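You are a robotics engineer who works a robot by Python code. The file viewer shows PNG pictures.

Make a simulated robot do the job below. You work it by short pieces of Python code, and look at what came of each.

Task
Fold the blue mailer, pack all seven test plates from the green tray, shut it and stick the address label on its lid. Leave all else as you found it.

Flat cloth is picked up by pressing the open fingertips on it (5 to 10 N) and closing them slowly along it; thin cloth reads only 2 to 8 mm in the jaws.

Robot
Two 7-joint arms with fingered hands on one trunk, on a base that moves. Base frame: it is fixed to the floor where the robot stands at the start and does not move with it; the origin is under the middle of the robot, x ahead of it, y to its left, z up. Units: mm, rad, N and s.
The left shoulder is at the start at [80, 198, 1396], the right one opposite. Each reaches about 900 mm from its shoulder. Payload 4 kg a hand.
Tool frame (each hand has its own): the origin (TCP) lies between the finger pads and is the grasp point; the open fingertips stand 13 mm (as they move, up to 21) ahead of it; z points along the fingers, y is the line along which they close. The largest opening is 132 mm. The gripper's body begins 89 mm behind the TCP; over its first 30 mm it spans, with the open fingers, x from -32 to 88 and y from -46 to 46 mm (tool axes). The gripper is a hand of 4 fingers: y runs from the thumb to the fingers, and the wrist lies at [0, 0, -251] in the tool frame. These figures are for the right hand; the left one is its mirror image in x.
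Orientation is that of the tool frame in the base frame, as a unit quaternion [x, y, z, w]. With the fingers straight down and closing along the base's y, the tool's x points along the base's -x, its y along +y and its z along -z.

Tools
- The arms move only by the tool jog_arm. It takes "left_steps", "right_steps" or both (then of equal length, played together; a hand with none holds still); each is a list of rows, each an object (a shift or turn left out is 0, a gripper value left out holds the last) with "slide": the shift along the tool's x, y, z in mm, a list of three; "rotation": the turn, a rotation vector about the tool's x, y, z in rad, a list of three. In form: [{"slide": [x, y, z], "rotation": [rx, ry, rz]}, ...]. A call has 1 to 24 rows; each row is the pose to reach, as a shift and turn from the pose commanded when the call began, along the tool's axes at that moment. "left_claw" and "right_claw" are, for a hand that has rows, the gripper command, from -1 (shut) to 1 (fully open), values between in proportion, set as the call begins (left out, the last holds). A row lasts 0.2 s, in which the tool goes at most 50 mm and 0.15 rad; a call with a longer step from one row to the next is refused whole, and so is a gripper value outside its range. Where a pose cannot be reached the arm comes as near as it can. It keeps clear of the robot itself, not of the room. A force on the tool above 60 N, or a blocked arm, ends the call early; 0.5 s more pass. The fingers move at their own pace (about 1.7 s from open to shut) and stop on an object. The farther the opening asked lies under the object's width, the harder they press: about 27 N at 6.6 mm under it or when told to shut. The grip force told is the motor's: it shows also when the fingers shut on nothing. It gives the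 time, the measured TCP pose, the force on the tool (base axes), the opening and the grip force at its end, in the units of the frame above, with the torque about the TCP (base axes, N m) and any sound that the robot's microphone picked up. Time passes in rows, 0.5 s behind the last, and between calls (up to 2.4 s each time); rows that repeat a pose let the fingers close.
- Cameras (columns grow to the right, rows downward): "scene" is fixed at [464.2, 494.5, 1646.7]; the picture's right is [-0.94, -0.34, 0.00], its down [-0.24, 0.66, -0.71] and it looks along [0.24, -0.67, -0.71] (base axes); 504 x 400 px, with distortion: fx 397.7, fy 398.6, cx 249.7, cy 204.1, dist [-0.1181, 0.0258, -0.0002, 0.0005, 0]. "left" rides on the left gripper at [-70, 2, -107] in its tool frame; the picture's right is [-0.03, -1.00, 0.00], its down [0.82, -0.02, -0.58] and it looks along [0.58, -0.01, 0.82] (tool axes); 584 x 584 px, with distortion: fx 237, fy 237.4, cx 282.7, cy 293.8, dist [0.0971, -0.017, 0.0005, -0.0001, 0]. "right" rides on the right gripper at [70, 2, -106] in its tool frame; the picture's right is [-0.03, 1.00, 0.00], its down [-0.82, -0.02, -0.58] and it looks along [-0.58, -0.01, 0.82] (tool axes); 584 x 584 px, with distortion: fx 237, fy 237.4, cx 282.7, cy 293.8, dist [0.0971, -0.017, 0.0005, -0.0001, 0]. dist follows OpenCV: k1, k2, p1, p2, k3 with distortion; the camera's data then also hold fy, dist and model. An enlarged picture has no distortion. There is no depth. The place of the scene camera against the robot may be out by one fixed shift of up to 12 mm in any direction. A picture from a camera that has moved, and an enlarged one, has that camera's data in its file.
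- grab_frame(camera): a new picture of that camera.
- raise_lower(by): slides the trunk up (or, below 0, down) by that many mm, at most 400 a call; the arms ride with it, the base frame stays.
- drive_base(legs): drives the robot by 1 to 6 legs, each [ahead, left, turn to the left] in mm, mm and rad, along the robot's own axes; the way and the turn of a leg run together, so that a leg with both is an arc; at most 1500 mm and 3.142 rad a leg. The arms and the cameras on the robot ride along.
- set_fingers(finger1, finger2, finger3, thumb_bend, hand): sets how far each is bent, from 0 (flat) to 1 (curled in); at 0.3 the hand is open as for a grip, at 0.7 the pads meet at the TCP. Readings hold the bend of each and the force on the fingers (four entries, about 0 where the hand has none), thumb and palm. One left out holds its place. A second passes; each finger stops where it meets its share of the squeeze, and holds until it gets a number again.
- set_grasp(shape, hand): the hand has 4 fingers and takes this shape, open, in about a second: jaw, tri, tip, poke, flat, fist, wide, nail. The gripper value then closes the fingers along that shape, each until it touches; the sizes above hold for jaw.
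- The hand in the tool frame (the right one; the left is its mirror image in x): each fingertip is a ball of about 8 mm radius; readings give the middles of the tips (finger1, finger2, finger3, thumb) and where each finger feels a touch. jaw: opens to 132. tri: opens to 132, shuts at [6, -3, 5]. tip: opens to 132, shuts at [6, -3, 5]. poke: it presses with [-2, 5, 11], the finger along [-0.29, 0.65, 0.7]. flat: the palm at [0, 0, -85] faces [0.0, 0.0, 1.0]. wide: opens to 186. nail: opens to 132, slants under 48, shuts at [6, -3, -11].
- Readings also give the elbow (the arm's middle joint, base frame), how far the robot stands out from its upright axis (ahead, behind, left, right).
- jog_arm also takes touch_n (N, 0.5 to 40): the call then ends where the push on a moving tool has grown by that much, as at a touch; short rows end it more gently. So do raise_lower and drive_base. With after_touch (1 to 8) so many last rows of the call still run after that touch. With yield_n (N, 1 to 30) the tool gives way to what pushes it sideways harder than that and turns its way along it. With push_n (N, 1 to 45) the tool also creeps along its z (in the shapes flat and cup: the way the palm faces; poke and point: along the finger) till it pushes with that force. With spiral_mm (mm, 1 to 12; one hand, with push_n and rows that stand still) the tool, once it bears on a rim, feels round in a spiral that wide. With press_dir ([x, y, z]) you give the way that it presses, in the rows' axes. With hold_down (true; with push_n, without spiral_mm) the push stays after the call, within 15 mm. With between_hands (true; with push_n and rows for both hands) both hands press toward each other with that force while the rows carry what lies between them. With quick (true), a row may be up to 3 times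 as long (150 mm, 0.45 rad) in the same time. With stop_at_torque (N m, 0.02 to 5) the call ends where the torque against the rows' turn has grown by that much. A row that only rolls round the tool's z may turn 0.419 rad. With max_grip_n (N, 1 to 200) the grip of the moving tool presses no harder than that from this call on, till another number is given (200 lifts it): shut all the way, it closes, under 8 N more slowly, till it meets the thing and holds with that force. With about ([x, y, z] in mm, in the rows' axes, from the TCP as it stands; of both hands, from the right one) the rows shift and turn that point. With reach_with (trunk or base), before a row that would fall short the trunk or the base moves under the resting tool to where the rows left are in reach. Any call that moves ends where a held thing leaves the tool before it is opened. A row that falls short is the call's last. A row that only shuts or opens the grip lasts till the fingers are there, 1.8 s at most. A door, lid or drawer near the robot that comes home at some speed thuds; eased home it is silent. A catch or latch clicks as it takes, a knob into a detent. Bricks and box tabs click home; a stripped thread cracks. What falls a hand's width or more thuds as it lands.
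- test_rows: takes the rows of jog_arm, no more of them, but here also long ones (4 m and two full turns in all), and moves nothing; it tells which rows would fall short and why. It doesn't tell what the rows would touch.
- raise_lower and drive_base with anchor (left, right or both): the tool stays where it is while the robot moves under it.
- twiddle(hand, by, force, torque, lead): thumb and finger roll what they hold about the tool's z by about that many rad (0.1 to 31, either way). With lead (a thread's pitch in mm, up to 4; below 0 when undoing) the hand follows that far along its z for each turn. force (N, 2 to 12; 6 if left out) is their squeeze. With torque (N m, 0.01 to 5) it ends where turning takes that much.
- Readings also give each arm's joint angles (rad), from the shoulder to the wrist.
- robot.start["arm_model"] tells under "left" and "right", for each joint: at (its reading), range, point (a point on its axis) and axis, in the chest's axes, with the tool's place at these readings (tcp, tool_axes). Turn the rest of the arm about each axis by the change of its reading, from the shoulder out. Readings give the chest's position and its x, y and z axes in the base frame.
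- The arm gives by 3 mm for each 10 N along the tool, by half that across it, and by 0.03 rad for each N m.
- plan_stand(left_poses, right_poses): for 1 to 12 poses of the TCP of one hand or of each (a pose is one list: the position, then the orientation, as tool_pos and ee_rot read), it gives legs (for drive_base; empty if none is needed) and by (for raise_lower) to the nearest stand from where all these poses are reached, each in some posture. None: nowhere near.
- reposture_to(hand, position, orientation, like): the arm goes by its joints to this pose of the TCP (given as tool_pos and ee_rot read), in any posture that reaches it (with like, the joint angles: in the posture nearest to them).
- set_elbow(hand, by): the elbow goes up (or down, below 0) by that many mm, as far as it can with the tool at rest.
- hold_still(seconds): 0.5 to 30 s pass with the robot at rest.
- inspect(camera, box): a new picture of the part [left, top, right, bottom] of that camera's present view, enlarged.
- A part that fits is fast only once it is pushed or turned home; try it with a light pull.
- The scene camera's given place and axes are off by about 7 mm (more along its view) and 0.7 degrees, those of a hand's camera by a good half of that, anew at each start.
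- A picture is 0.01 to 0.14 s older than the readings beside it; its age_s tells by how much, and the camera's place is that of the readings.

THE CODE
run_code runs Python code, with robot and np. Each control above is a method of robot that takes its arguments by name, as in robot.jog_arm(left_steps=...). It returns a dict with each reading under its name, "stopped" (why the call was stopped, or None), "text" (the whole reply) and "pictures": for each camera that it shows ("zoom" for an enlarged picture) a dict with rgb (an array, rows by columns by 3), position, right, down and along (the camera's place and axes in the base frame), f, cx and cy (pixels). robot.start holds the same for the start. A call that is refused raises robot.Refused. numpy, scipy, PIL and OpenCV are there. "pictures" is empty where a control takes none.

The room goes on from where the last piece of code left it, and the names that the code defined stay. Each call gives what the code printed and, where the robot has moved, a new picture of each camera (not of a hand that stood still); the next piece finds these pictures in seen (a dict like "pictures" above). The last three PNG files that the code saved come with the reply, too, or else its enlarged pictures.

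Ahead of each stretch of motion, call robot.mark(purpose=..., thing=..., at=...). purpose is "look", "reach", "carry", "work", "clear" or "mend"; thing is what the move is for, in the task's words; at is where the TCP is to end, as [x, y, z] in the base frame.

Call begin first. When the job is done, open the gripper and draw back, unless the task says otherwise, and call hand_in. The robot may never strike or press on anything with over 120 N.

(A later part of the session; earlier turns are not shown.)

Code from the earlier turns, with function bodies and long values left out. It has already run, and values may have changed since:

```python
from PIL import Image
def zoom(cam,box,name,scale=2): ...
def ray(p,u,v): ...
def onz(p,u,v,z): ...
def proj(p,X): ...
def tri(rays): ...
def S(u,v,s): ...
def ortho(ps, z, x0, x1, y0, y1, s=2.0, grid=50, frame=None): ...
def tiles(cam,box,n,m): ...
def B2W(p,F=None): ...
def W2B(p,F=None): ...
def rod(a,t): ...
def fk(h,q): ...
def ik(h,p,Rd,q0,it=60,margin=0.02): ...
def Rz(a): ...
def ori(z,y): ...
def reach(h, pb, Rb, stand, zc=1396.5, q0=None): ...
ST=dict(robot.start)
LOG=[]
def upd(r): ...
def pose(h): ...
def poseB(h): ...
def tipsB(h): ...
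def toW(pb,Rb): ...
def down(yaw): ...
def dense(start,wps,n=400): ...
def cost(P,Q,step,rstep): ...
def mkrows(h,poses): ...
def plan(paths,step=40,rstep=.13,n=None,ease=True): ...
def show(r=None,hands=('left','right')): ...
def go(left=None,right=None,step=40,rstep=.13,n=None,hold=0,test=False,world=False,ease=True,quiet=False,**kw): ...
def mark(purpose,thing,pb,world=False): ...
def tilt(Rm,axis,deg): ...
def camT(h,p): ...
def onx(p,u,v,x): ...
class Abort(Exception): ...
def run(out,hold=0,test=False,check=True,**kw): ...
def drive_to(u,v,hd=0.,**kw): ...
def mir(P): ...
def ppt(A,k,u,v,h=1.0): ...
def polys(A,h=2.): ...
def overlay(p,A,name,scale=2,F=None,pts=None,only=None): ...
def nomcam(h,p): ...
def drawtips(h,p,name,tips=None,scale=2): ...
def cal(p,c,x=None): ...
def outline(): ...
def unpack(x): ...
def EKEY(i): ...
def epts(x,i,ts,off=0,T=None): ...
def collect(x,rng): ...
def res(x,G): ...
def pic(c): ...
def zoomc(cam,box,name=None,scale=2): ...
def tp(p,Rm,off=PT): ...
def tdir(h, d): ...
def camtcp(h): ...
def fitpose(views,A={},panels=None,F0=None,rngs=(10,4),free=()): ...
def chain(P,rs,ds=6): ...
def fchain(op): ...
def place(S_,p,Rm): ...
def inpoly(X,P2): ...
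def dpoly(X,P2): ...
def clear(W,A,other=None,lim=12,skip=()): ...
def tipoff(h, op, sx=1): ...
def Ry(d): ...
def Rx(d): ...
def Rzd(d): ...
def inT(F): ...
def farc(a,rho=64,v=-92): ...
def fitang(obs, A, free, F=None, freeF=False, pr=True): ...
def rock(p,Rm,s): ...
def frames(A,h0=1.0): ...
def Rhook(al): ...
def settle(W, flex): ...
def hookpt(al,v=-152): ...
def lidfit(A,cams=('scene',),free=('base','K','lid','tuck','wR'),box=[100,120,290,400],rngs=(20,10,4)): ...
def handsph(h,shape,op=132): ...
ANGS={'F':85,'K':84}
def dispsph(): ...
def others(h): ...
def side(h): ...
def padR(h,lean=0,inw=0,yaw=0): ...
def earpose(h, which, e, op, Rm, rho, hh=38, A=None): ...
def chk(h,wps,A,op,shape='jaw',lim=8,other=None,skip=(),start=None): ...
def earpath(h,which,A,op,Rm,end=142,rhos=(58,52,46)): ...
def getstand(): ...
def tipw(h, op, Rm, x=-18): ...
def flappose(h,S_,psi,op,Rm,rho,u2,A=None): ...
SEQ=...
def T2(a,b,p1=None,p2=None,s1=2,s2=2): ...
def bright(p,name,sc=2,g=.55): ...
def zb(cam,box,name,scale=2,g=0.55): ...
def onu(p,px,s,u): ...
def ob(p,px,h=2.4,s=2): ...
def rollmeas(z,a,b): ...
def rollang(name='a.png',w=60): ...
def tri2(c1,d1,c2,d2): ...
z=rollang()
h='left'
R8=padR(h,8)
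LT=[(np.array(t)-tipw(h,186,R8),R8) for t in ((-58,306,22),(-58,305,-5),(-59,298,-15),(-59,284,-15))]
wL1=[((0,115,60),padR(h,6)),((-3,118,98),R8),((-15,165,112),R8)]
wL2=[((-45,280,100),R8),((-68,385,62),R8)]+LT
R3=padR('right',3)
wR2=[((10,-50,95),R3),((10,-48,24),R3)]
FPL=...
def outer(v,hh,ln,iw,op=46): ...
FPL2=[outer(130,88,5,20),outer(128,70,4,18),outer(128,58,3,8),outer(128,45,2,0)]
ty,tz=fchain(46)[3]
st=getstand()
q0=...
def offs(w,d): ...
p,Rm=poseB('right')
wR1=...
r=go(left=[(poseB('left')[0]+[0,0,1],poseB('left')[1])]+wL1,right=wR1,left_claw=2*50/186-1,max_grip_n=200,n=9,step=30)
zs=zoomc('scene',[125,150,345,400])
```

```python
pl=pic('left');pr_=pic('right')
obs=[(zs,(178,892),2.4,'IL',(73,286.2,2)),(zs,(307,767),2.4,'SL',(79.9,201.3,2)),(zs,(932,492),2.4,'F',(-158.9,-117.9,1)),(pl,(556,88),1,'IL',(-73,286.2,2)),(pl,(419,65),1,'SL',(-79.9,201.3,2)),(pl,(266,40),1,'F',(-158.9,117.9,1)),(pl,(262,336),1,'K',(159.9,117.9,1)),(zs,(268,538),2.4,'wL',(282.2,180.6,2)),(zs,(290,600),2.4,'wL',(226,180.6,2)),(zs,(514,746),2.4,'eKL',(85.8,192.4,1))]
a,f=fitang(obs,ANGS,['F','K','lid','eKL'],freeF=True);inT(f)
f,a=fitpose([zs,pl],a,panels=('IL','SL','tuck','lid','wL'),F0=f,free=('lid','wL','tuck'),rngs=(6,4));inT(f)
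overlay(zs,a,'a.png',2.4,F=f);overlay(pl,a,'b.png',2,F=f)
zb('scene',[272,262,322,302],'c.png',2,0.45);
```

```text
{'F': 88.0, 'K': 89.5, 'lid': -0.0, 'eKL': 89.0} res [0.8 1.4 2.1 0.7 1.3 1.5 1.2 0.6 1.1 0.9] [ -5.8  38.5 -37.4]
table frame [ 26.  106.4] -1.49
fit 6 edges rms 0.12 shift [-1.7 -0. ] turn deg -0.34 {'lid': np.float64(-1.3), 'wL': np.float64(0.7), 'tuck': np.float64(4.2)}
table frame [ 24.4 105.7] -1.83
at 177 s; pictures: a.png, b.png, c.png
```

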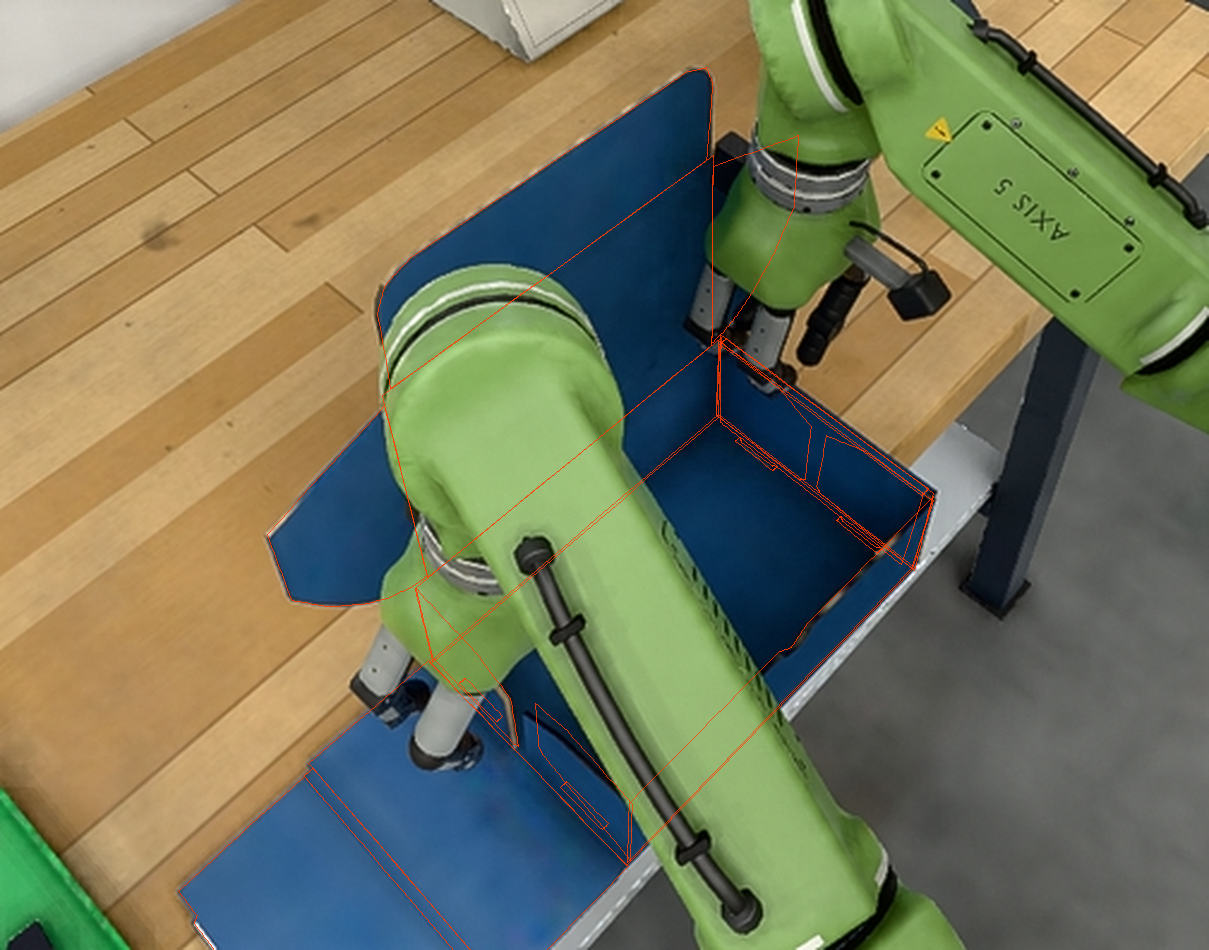

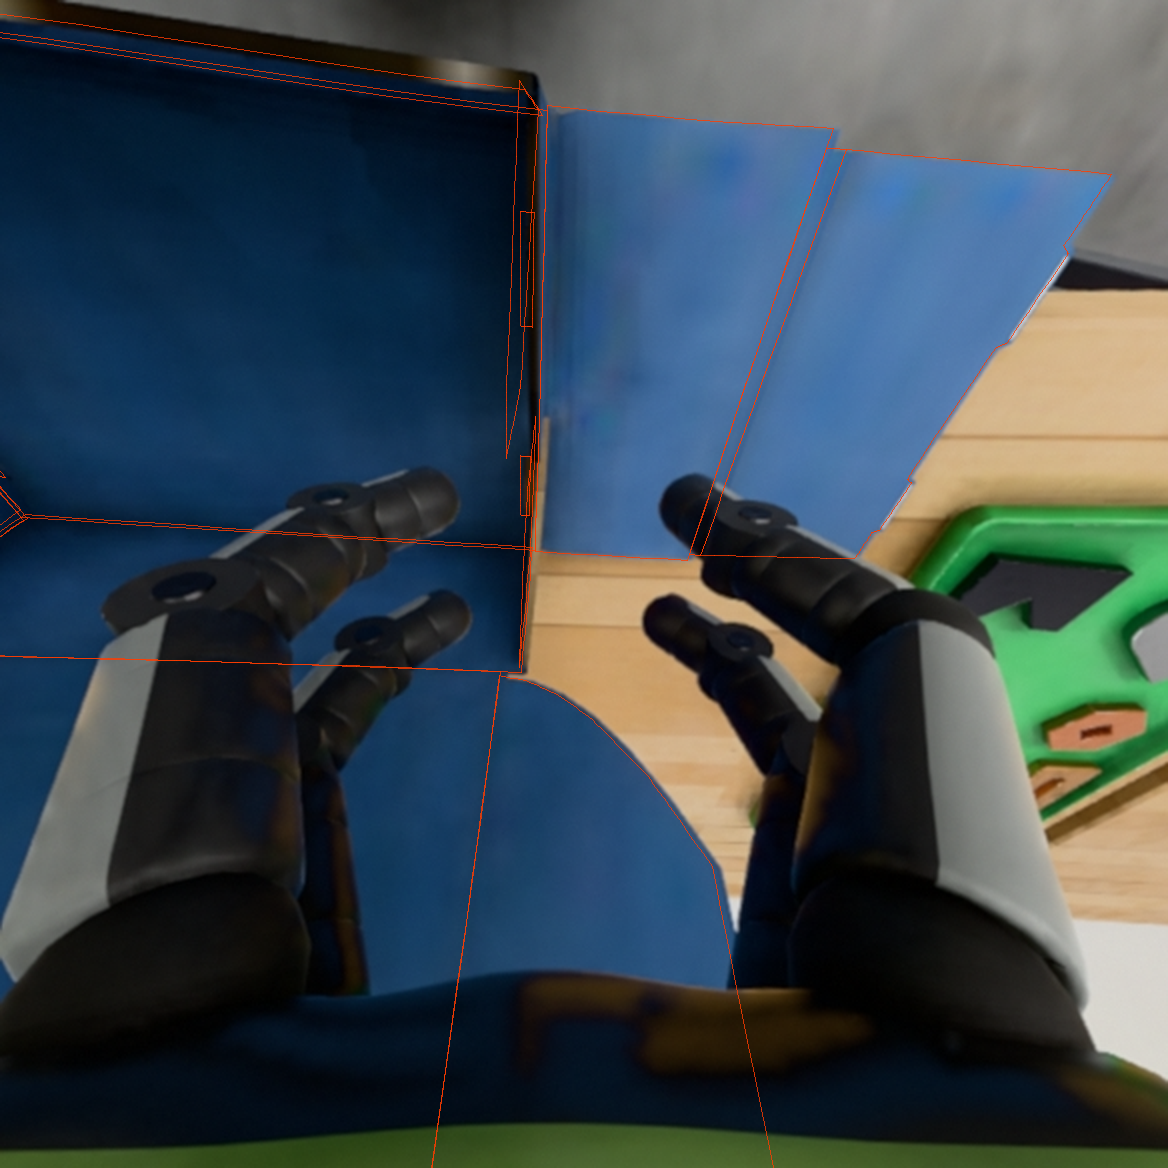

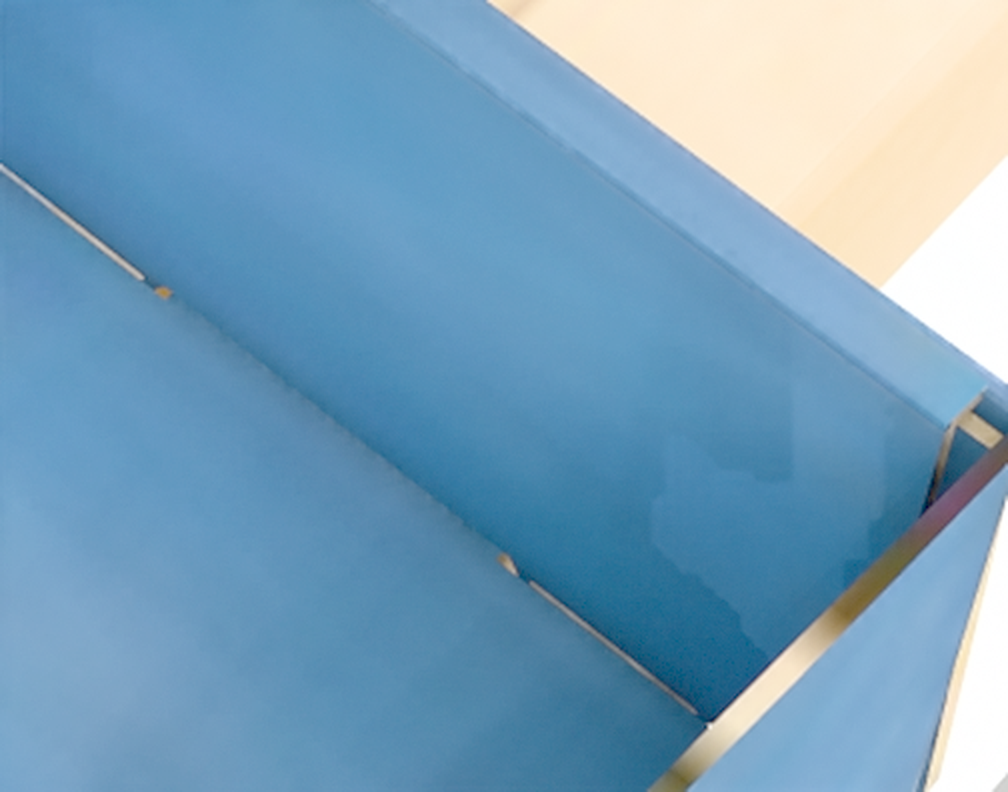

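```python
BF=f;ANGS.update(F=88,K=89,lid=-1,tuck=4,eFL=90,eKL=89.5)
print(poseB('left')[0].round(),poseB('right')[0].round(),np.round(getstand(),2))
h='left';R8=padR(h,8);R4=padR('right',4)
LT=[(np.array(t)-tipw(h,186,R8),R8) for t in ((-56,307,24),(-56,306,-5),(-56,298,-15),(-56,284,-15))]
wL2=[((-12,190,118),R8),((-42,290,104),R8),((-66,388,64),R8)]+LT[:2]
wR2=[((20,-80,118),padR('right',6)),((16,-48,100),R4),((15,-44,70),R4),((15,-44,26),R4)]
ok=go(left=wL2,right=wR2,test=True)
chk('left',wL2,ANGS,150,other={});chk('right',wR2,ANGS,20,other={})
if ok:
    mark('reach','floor and left flap of the blue mailer',LT[1][0])
    r=go(left=wL2,right=wR2,left_claw=1,right_claw=2*20/186-1,max_grip_n=200,step=40)
    pl=pic('left');overlay(pl,ANGS,'b.png',2);print(tipsB('left').round(1),tipsB('right').round(1))
```

```text
[  2. 127. 108.] [  36. -113.  116.] [-4.3365e+02 -2.7620e+01  2.0000e-02]
TEST 11 rows: every row is in reach
closest: {}
closest: {'box-lid': (4, [36.0, -113.0, 116.0]), 'box-tuck': (7, [36.0, -113.0, 116.0]), 'box-wR': (4, [36.0, -113.0, 116.0])}
stopped: None | t 180.1
  > left joints allow a turn about the tool's z of: [3.142, -2.793]
  > right joints allow a turn about the tool's z of: [1.745, -4.363]
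left B [-67.1 408.6 -19.7] z [ 0.14 -0.   -0.99] y [-0. -1.  0.] F [-0.8 -0.5  0.1] open 185.3 ff [0.0, 0.0, 0.1, 0.0, 0.0, 0.0] q [ 0.73 -0.21  0.44  1.52  2.56  2.04  0.15]
right B [ 14.6 -43.5  26.9] z [ 0.07 -0.01 -1.  ] y [ 0.    1.   -0.01] F [0.1 0.2 0.9] open 19.5 ff [0.0, 0.0, 0.1, 0.0, 0.1, 0.1] q [-0.46 -0.06  0.45  1.49  2.26  2.3   1.2 ]
[[-87.5 307.3  -9.6]
 [-50.9 308.   -5.3]
 [-50.9 510.5  -5.8]
 [-86.7 509.6  -9.4]] [[ -2.8 -25.6  20.1]
 [ 32.9 -25.9  22.9]
 [ 33.2 -61.6  23.2]
 [ -3.4 -61.8  19.9]]
at 180 s; pictures: scene, right, left, b.png
```

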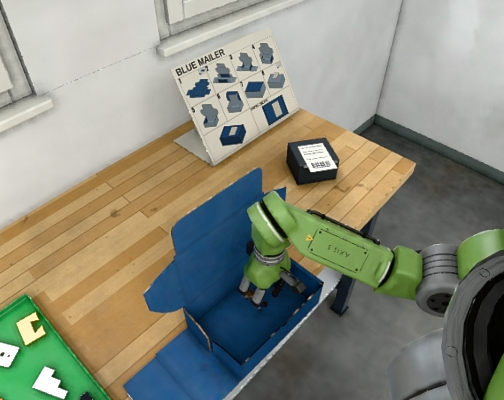

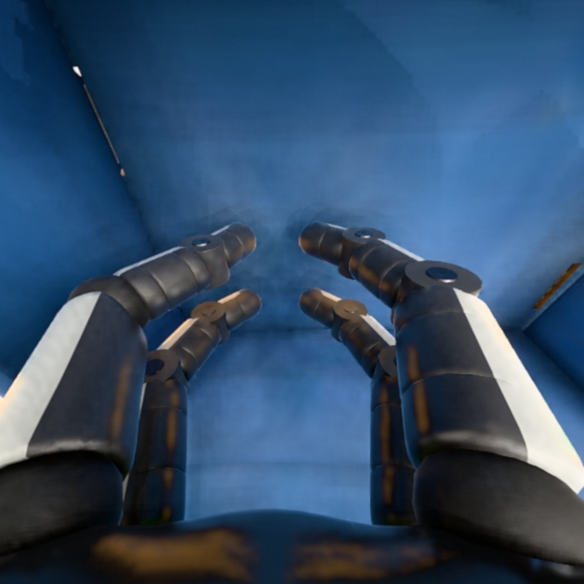

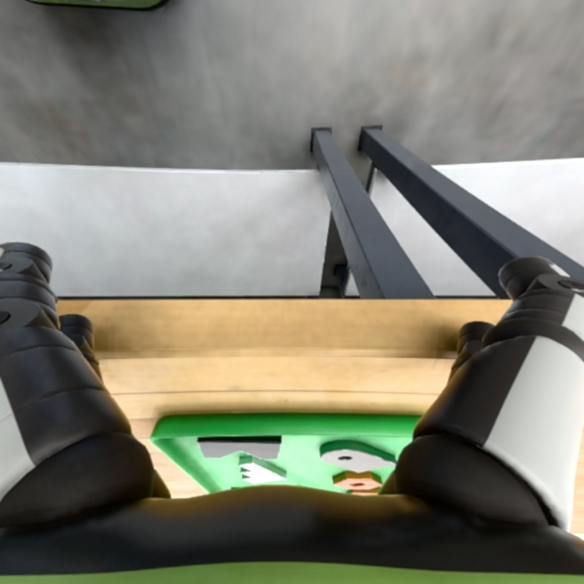

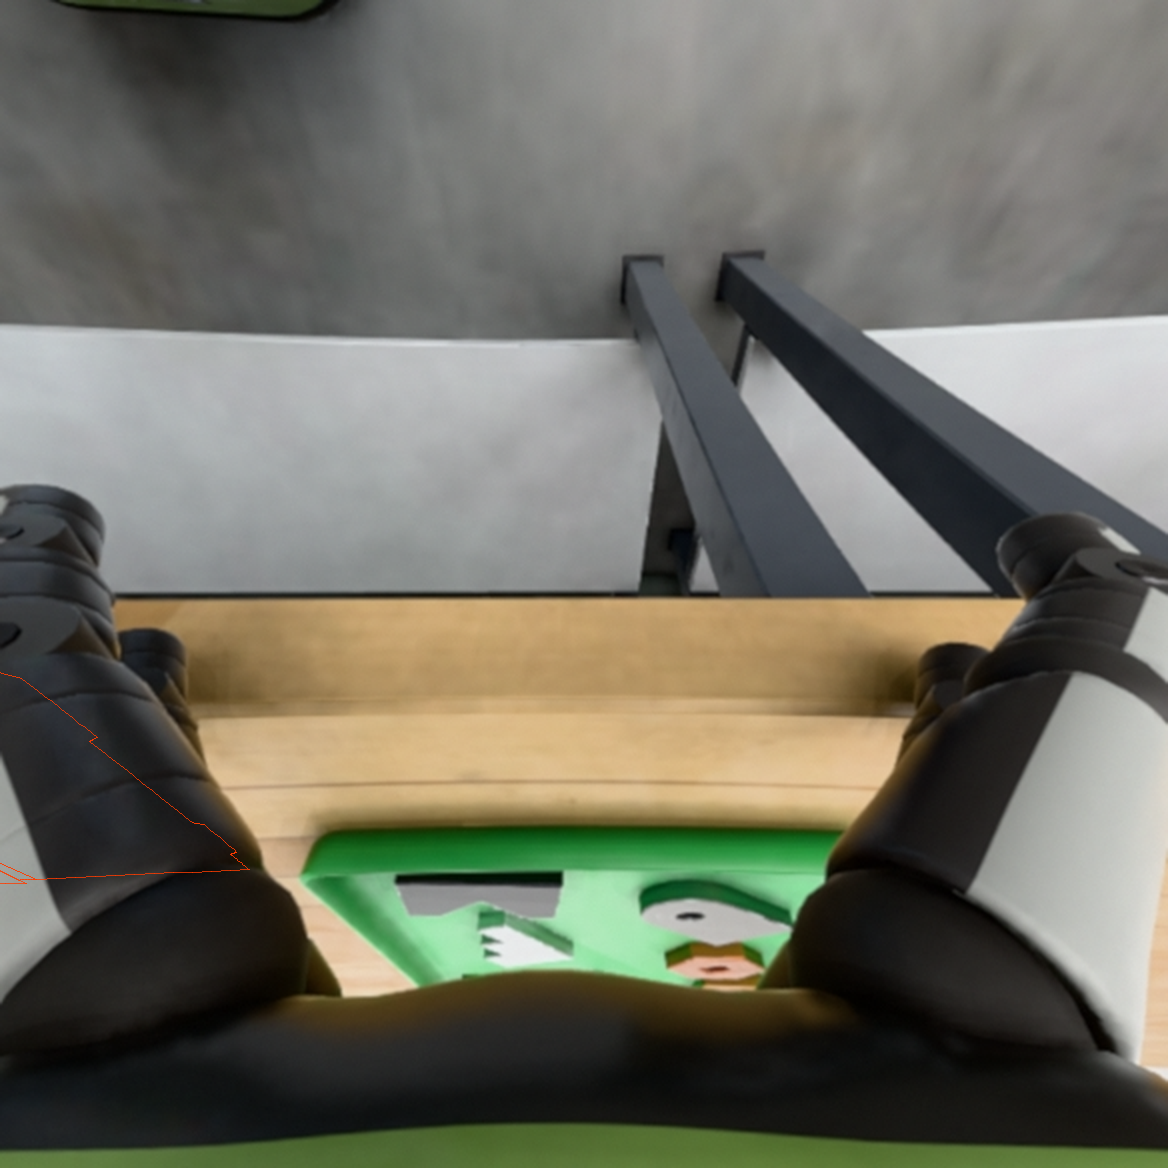

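```python
PL1=[pl]+[cal(q,'left') for q in tiles('left',[140,400,440,500],3,1)]
mark('work','blue mailer: hold it down',(15,-44,18))
r=upd(robot.jog_arm(right_steps=[{'slide':[0,0,z]} for z in (4,7,8,8)],push_n=20,hold_down=True));show(r,('right',))
FPL=[flappose(h,S_,psi,op,padR(h,ln,iw),rho,u2)[:2] for S_,psi,op,ln,iw,rho,u2 in SEQ[:5]+[(60,16,120,9,8,55,15),(75,16,66,10,16,50,18),(90,16,46,10,20,48,18),(90,35,46,9,20,48,18),(90,55,46,7,20,47,18)]]
w=offs(LT[2:],[-3,0,0])+FPL[:5]
mark('work','left side wall of the blue mailer',FPL[4][0])
r=go(left=w,step=24);print(ST.get('left_touch'))
zs=zoomc('scene',[100,200,345,400]);overlay(zs,dict(ANGS,SL=45,rL=8,IL=8),'a.png',2.4)
pl=pic('left');PL2=[pl];overlay(pl,dict(ANGS,SL=45,rL=8,IL=8),'b.png',2)
```

```text
stopped: None | t 181.4
  > right joints allow a turn about the tool's z of: [1.745, -4.363]
right B [ 17.2 -43.1  16.9] z [ 0.07 -0.01 -1.  ] y [ 0.    1.   -0.01] F [-2.4 -5.9 18. ] open 21.1 ff [0.1, 0.0, 0.0, 0.0, 18.1, 0.1] q [-0.46 -0.03  0.42  1.46  2.29  2.26  1.22]
stopped: stopped in row 1 (right hand): the held thing left the tool; the commanded pose is now the measured one | t 182.1
  > left joints allow a turn about the tool's z of: [3.142, -2.793]
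  > stopped in row 1 (right hand): the held thing left the tool; the commanded pose is now the measured one
left B [-69.6 408.3 -20.9] z [ 0.14 -0.01 -0.99] y [-0.   -1.    0.01] F [-0.3  0.7  0. ] open 185.3 ff [0.1, 0.0, 0.0, 0.1, 0.0, 0.0] q [ 0.73 -0.2   0.44  1.52  2.56  2.04  0.15]
[[-17.9, 2.6, 4.0], [17.9, 1.6, 3.6], [18.5, -1.5, 4.3], [-19.0, -1.2, 3.5]]
at 182 s; pictures: scene, right, a.png, b.png
```

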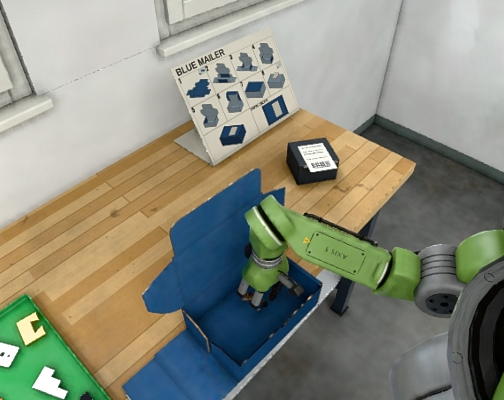

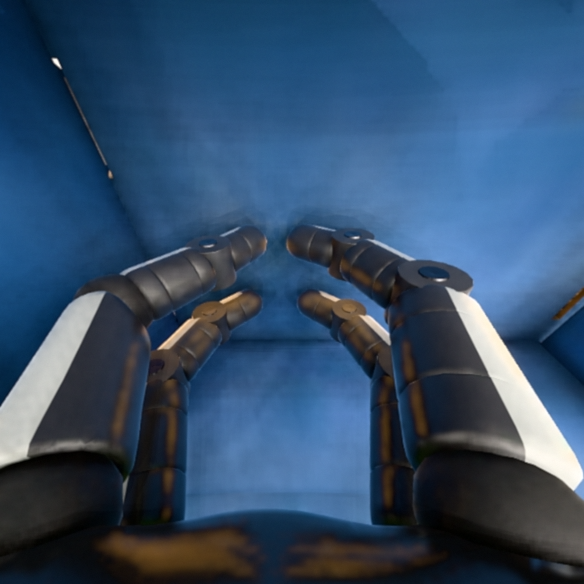

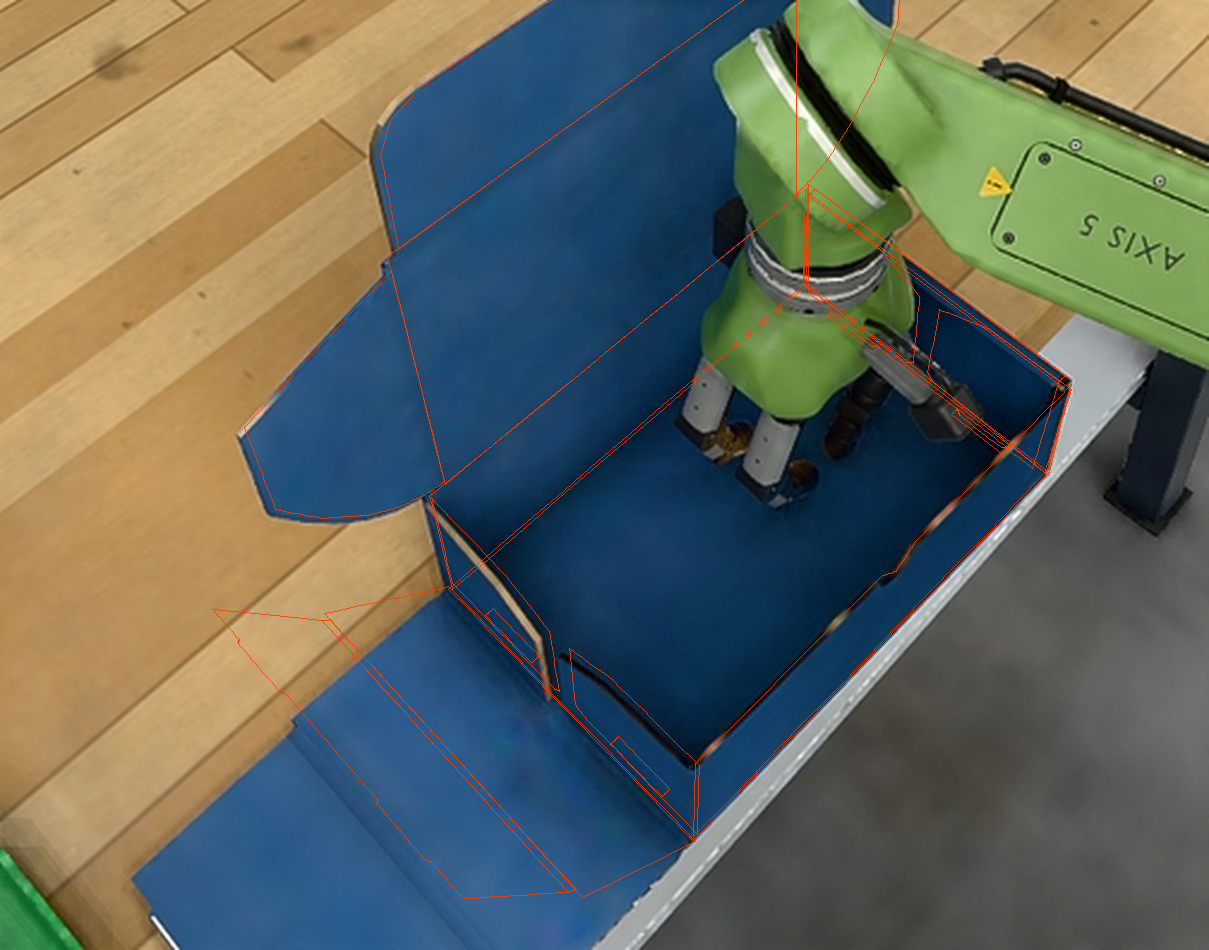

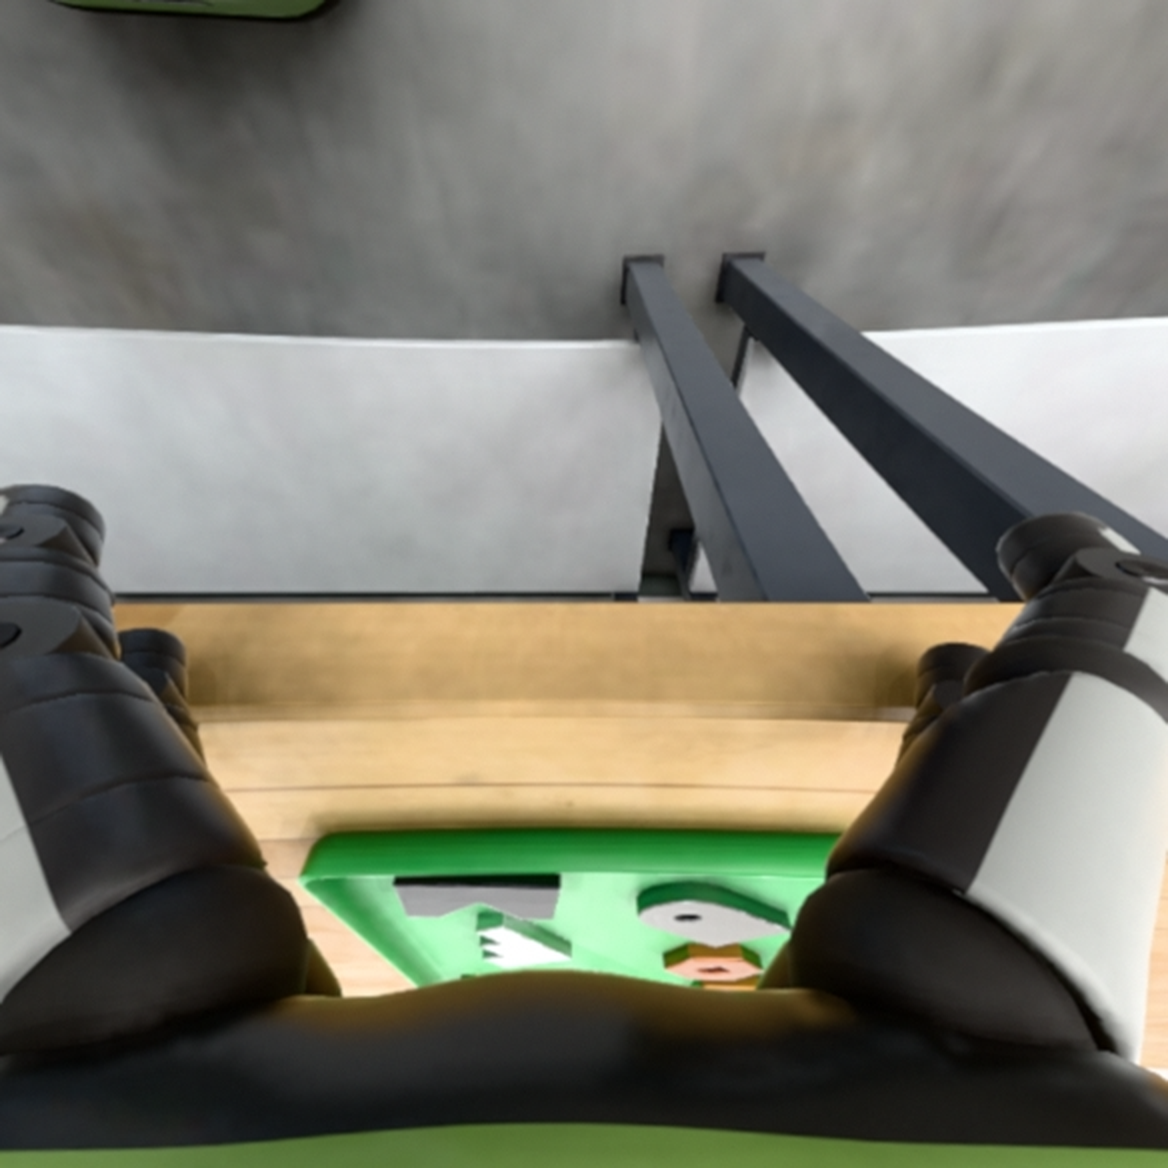

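```python
print('\n'.join(l for l in LOG[-1]['text'].split('\n') if 'right' in l));print('\n'.join(l for l in LOG[-2]['text'].split('\n') if 'right' in l))
f,a=fitpose([zs],ANGS,panels=('IL','SL','tuck','lid','wL'),free=('lid','wL','tuck'),rngs=(7,4));inT(f)
```

```text
right_tool_pos: [596.4, 42.9, 897.1]
right_ee_rot: [0.213, 0.976, -0.011, 0.031]
right_force: [-2.0, 1.3, 19.1]
right_still pressing with: 20
right_moment: [0.07, 0.47, -0.06]
right_opening: 18.8
right_gripper_force: 0.1
right_shape: wide
right_bend: [0.68, 0.64, 0.64, 0.65]
right_finger forces: [4.9, 0.0, 0.1, 0.0, 13.5, 0.1]
right_fingertips: [[17.8, 11.9, 3.1], [-18.0, 17.7, 5.1], [-17.1, -16.4, 4.9], [18.8, -13.0, 3.1]]
right_touch: [[22.7, 9.5, 12.5], -, -, [22.6, -14.2, 12.6]]
right_joint angles: [-0.457, -0.03, 0.419, 1.463, 2.293, 2.253, 1.229]
right_elbow: [280.8, 34.1, 1098.7]
stopped in row 1 (right hand): the held thing left the tool; the commanded pose is now the measured one
right_tool_pos: [597.3, 41.8, 896.8]
right_ee_rot: [0.214, 0.976, -0.013, 0.031]
right_force: [-4.6, -4.4, 18.0]
right_still pressing with: 20
right_moment: [-0.1, 0.6, 0.06]
right_opening: 21.1
right_gripper_force: 9.5
right_shape: wide
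right_bend: [0.68, 0.7, 0.7, 0.63]
right_finger forces: [0.1, 0.0, 0.0, 0.0, 18.1, 0.1]
right_fingertips: [[17.8, 11.9, 3.1], [-18.3, 9.9, 2.0], [-18.4, -9.8, 2.3], [19.7, -15.4, 2.5]]
right_touch: [-, -, -, [24.5, -18.6, 11.8]]
right_joint angles: [-0.457, -0.03, 0.421, 1.461, 2.286, 2.26, 1.223]
right_elbow: [280.2, 33.7, 1097.1]
right joints allow a turn about the tool's z of: [1.745, -4.363]
fit 5 edges rms 0.17 shift [0.9 2.9] turn deg -0.13 {'lid': np.float64(-1.0), 'wL': np.float64(0.2), 'tuck': np.float64(3.6)}
table frame [ 24.1 108.7] -1.96
at 182 s; pictures: none, as the robot has not moved
```

```python
BF=f
w=offs(LT[2:],[-3,0,0])+FPL[:5]
mark('work','left side wall of the blue mailer',FPL[4][0])
r=go(left=w,step=24);show(None,('right',))
zs=zoomc('scene',[100,200,345,400]);overlay(zs,dict(ANGS,SL=45,rL=8,IL=8),'a.png',2.4)
pl=pic('left');PL2=[pl];overlay(pl,dict(ANGS,SL=45,rL=8,IL=8),'b.png',2)
```

```text
stopped: None | t 185.2
  > left joints allow a turn about the tool's z of: [3.316, -3.142]
left B [-10.1 318.5  94.9] z [ 0.14 -0.   -0.99] y [-0. -1.  0.] F [ 0.4  1.4 -0.2] open 184.9 ff [0.1, 0.8, 0.0, 0.0, 0.0, 0.0] q [ 0.43 -0.27  0.73  1.61  2.2   2.53  0.14]
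right B [ 18.3 -45.5  19.2] z [ 0.07  0.   -1.  ] y [-0.  1.  0.] F [ 1.5  2.8 21.4] open 20.0 ff [13.8, 0.0, 0.0, 0.1, 7.9, 0.1] q [-0.45 -0.03  0.42  1.47  2.3   2.26  1.22]
at 185 s; pictures: scene, left, a.png, b.png
```

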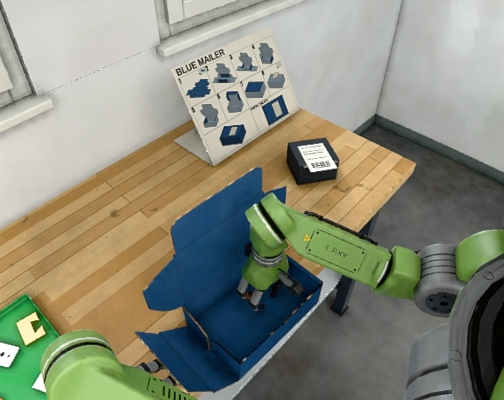

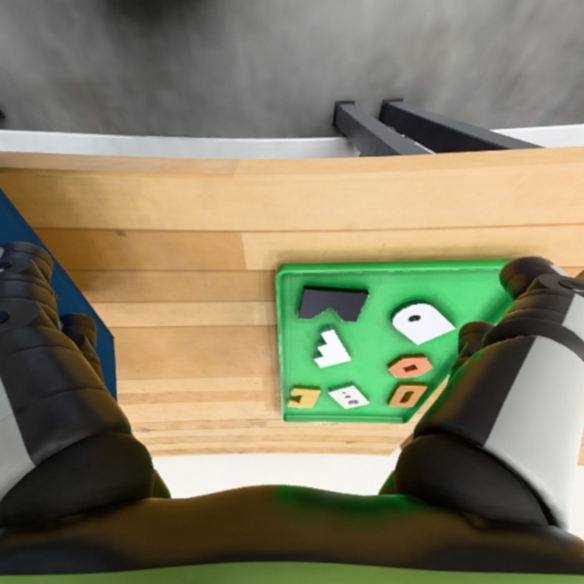

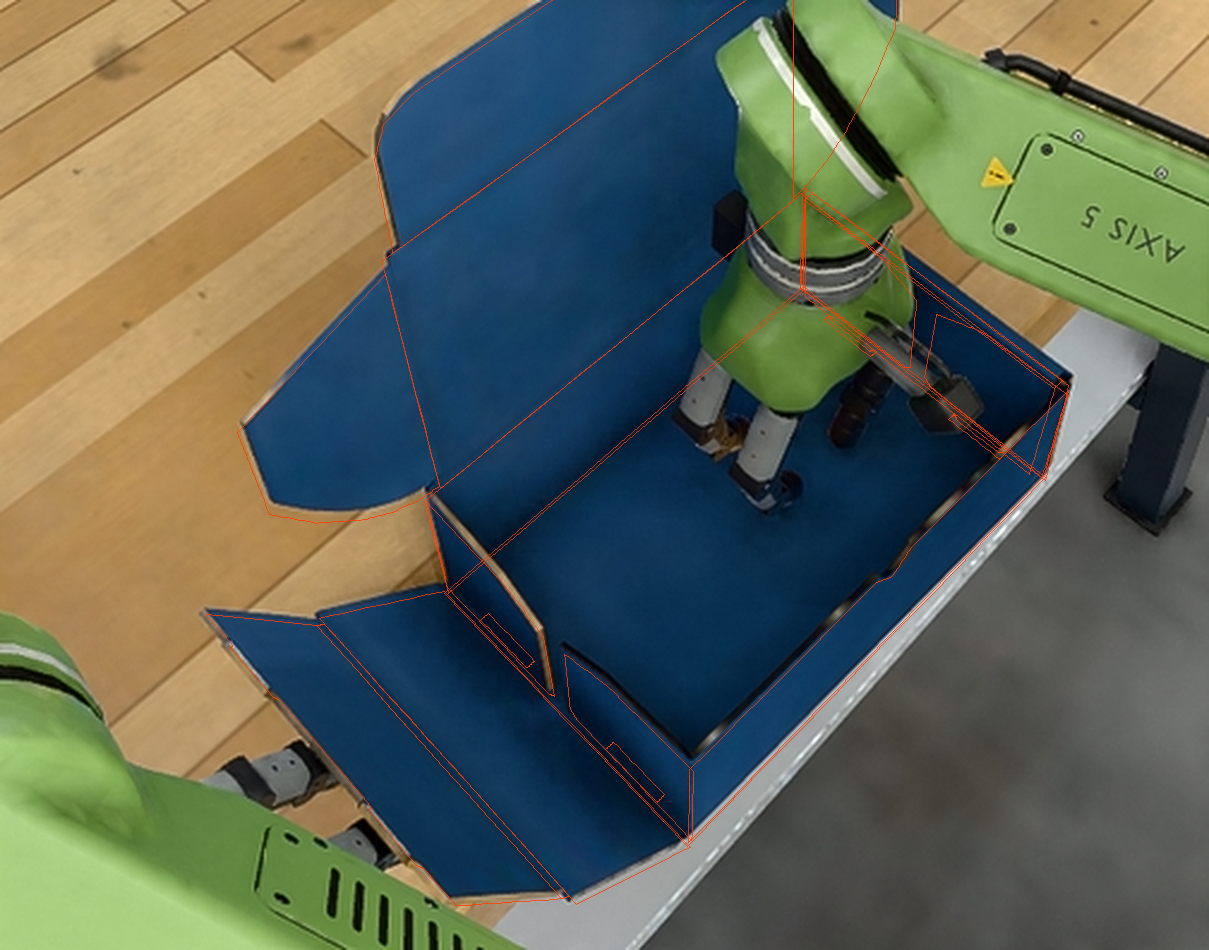

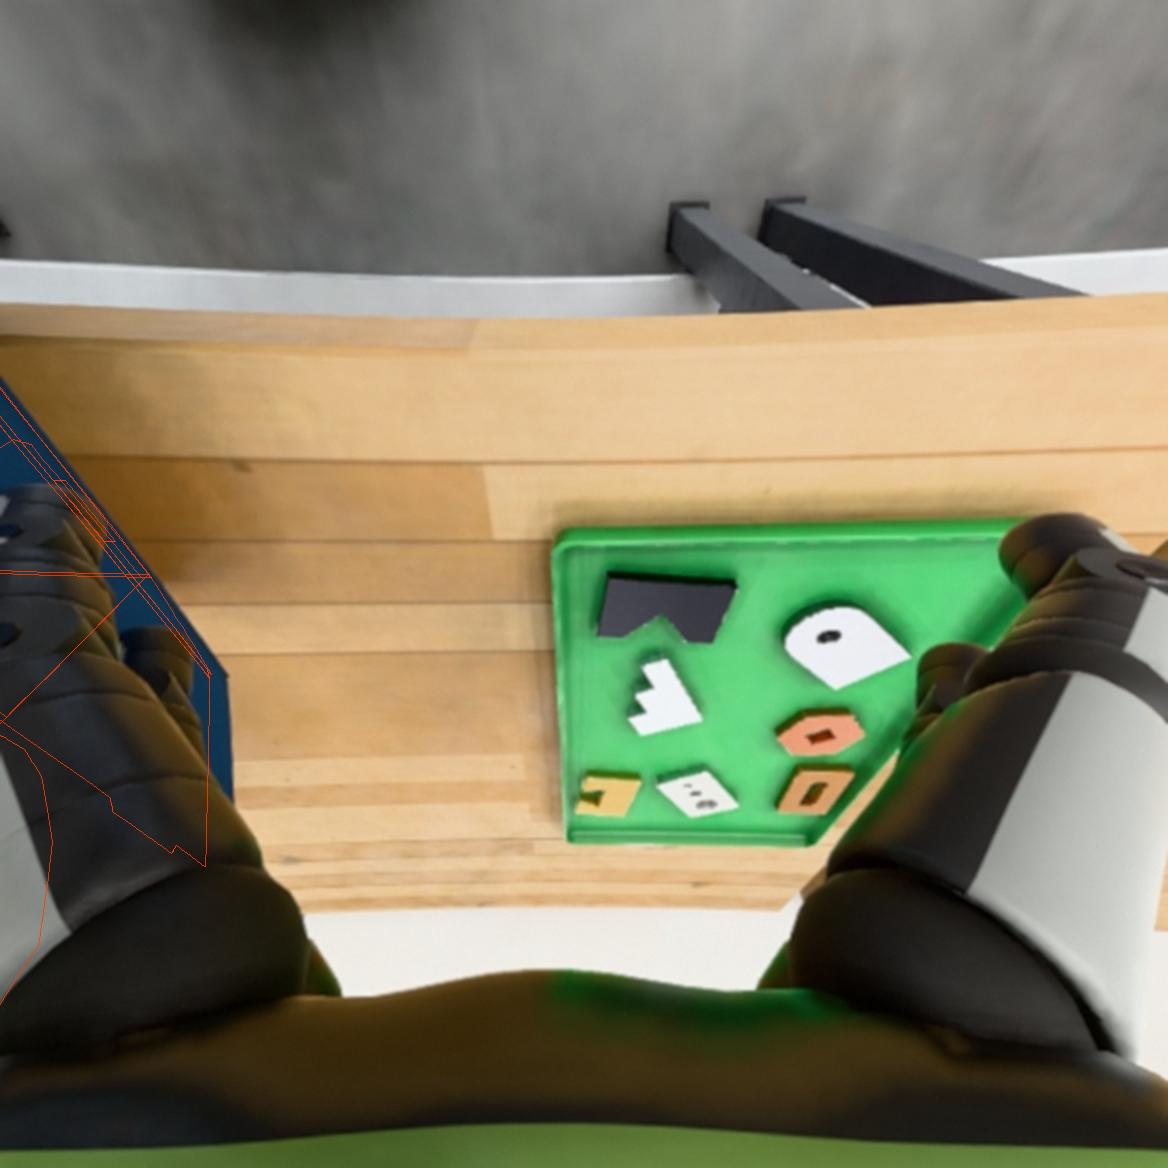

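```python
PL2=[pl]+[cal(q,'left') for q in tiles('left',[270,255,470,430],2,2)]
Image.fromarray(zoomc('left',[270,250,520,430])['rgb']).resize((1168,1168),Image.LANCZOS).save('c.png')
obs=[(zs,(1070,376),2.4,'SR',(-79.9,-201.3,0)),(zs,(1046,480),2.4,'F',(-79,-117.9,0)),(zs,(694,754),2.4,'F',(-158.9,117.9,1)),(zs,(427,490),2.4,'K',(159.9,117.9,1)),(zs,(445,583),2.4,'SL',(79.9,119.4,1.5)),(zs,(690,838),2.4,'SL',(-79.9,119.4,1)),(zs,(317,613),2.4,'SL',(79.9,201.3,1)),(zs,(568,897),2.4,'SL',(-79.9,201.3,1)),(zs,(206,610),2.4,'IL',(73,286.2,1)),(zs,(452,900),2.4,'IL',(-73,286.2,1)),(zs,(551,692),2.4,'eKL',(85.8,192.4,1)),(zs,(564,645),2.4,'eFL',(-141.1,192.4,1))]
a,f=fitang(obs,dict(ANGS,SL=45,rL=8,IL=8),['F','K','SL','IL','eKL','eFL'],freeF=True);inT(f)
overlay(zs,a,'a.png',2.4,F=f)
pr_=pic('right');overlay(pr_,a,'b.png',2,F=f)
```

```text
{'F': 88.5, 'K': 89.5, 'SL': 43.0, 'IL': 10.4, 'eKL': 87.9, 'eFL': 90.2} res [1.  2.1 2.2 0.1 0.6 0.4 0.5 1.5 0.5 0.6 0.2 0.3] [ 0.8 -4.2 -6. ]
table frame [ 26.4 105.2] -2.3
at 185 s; pictures: c.png, a.png, b.png
```

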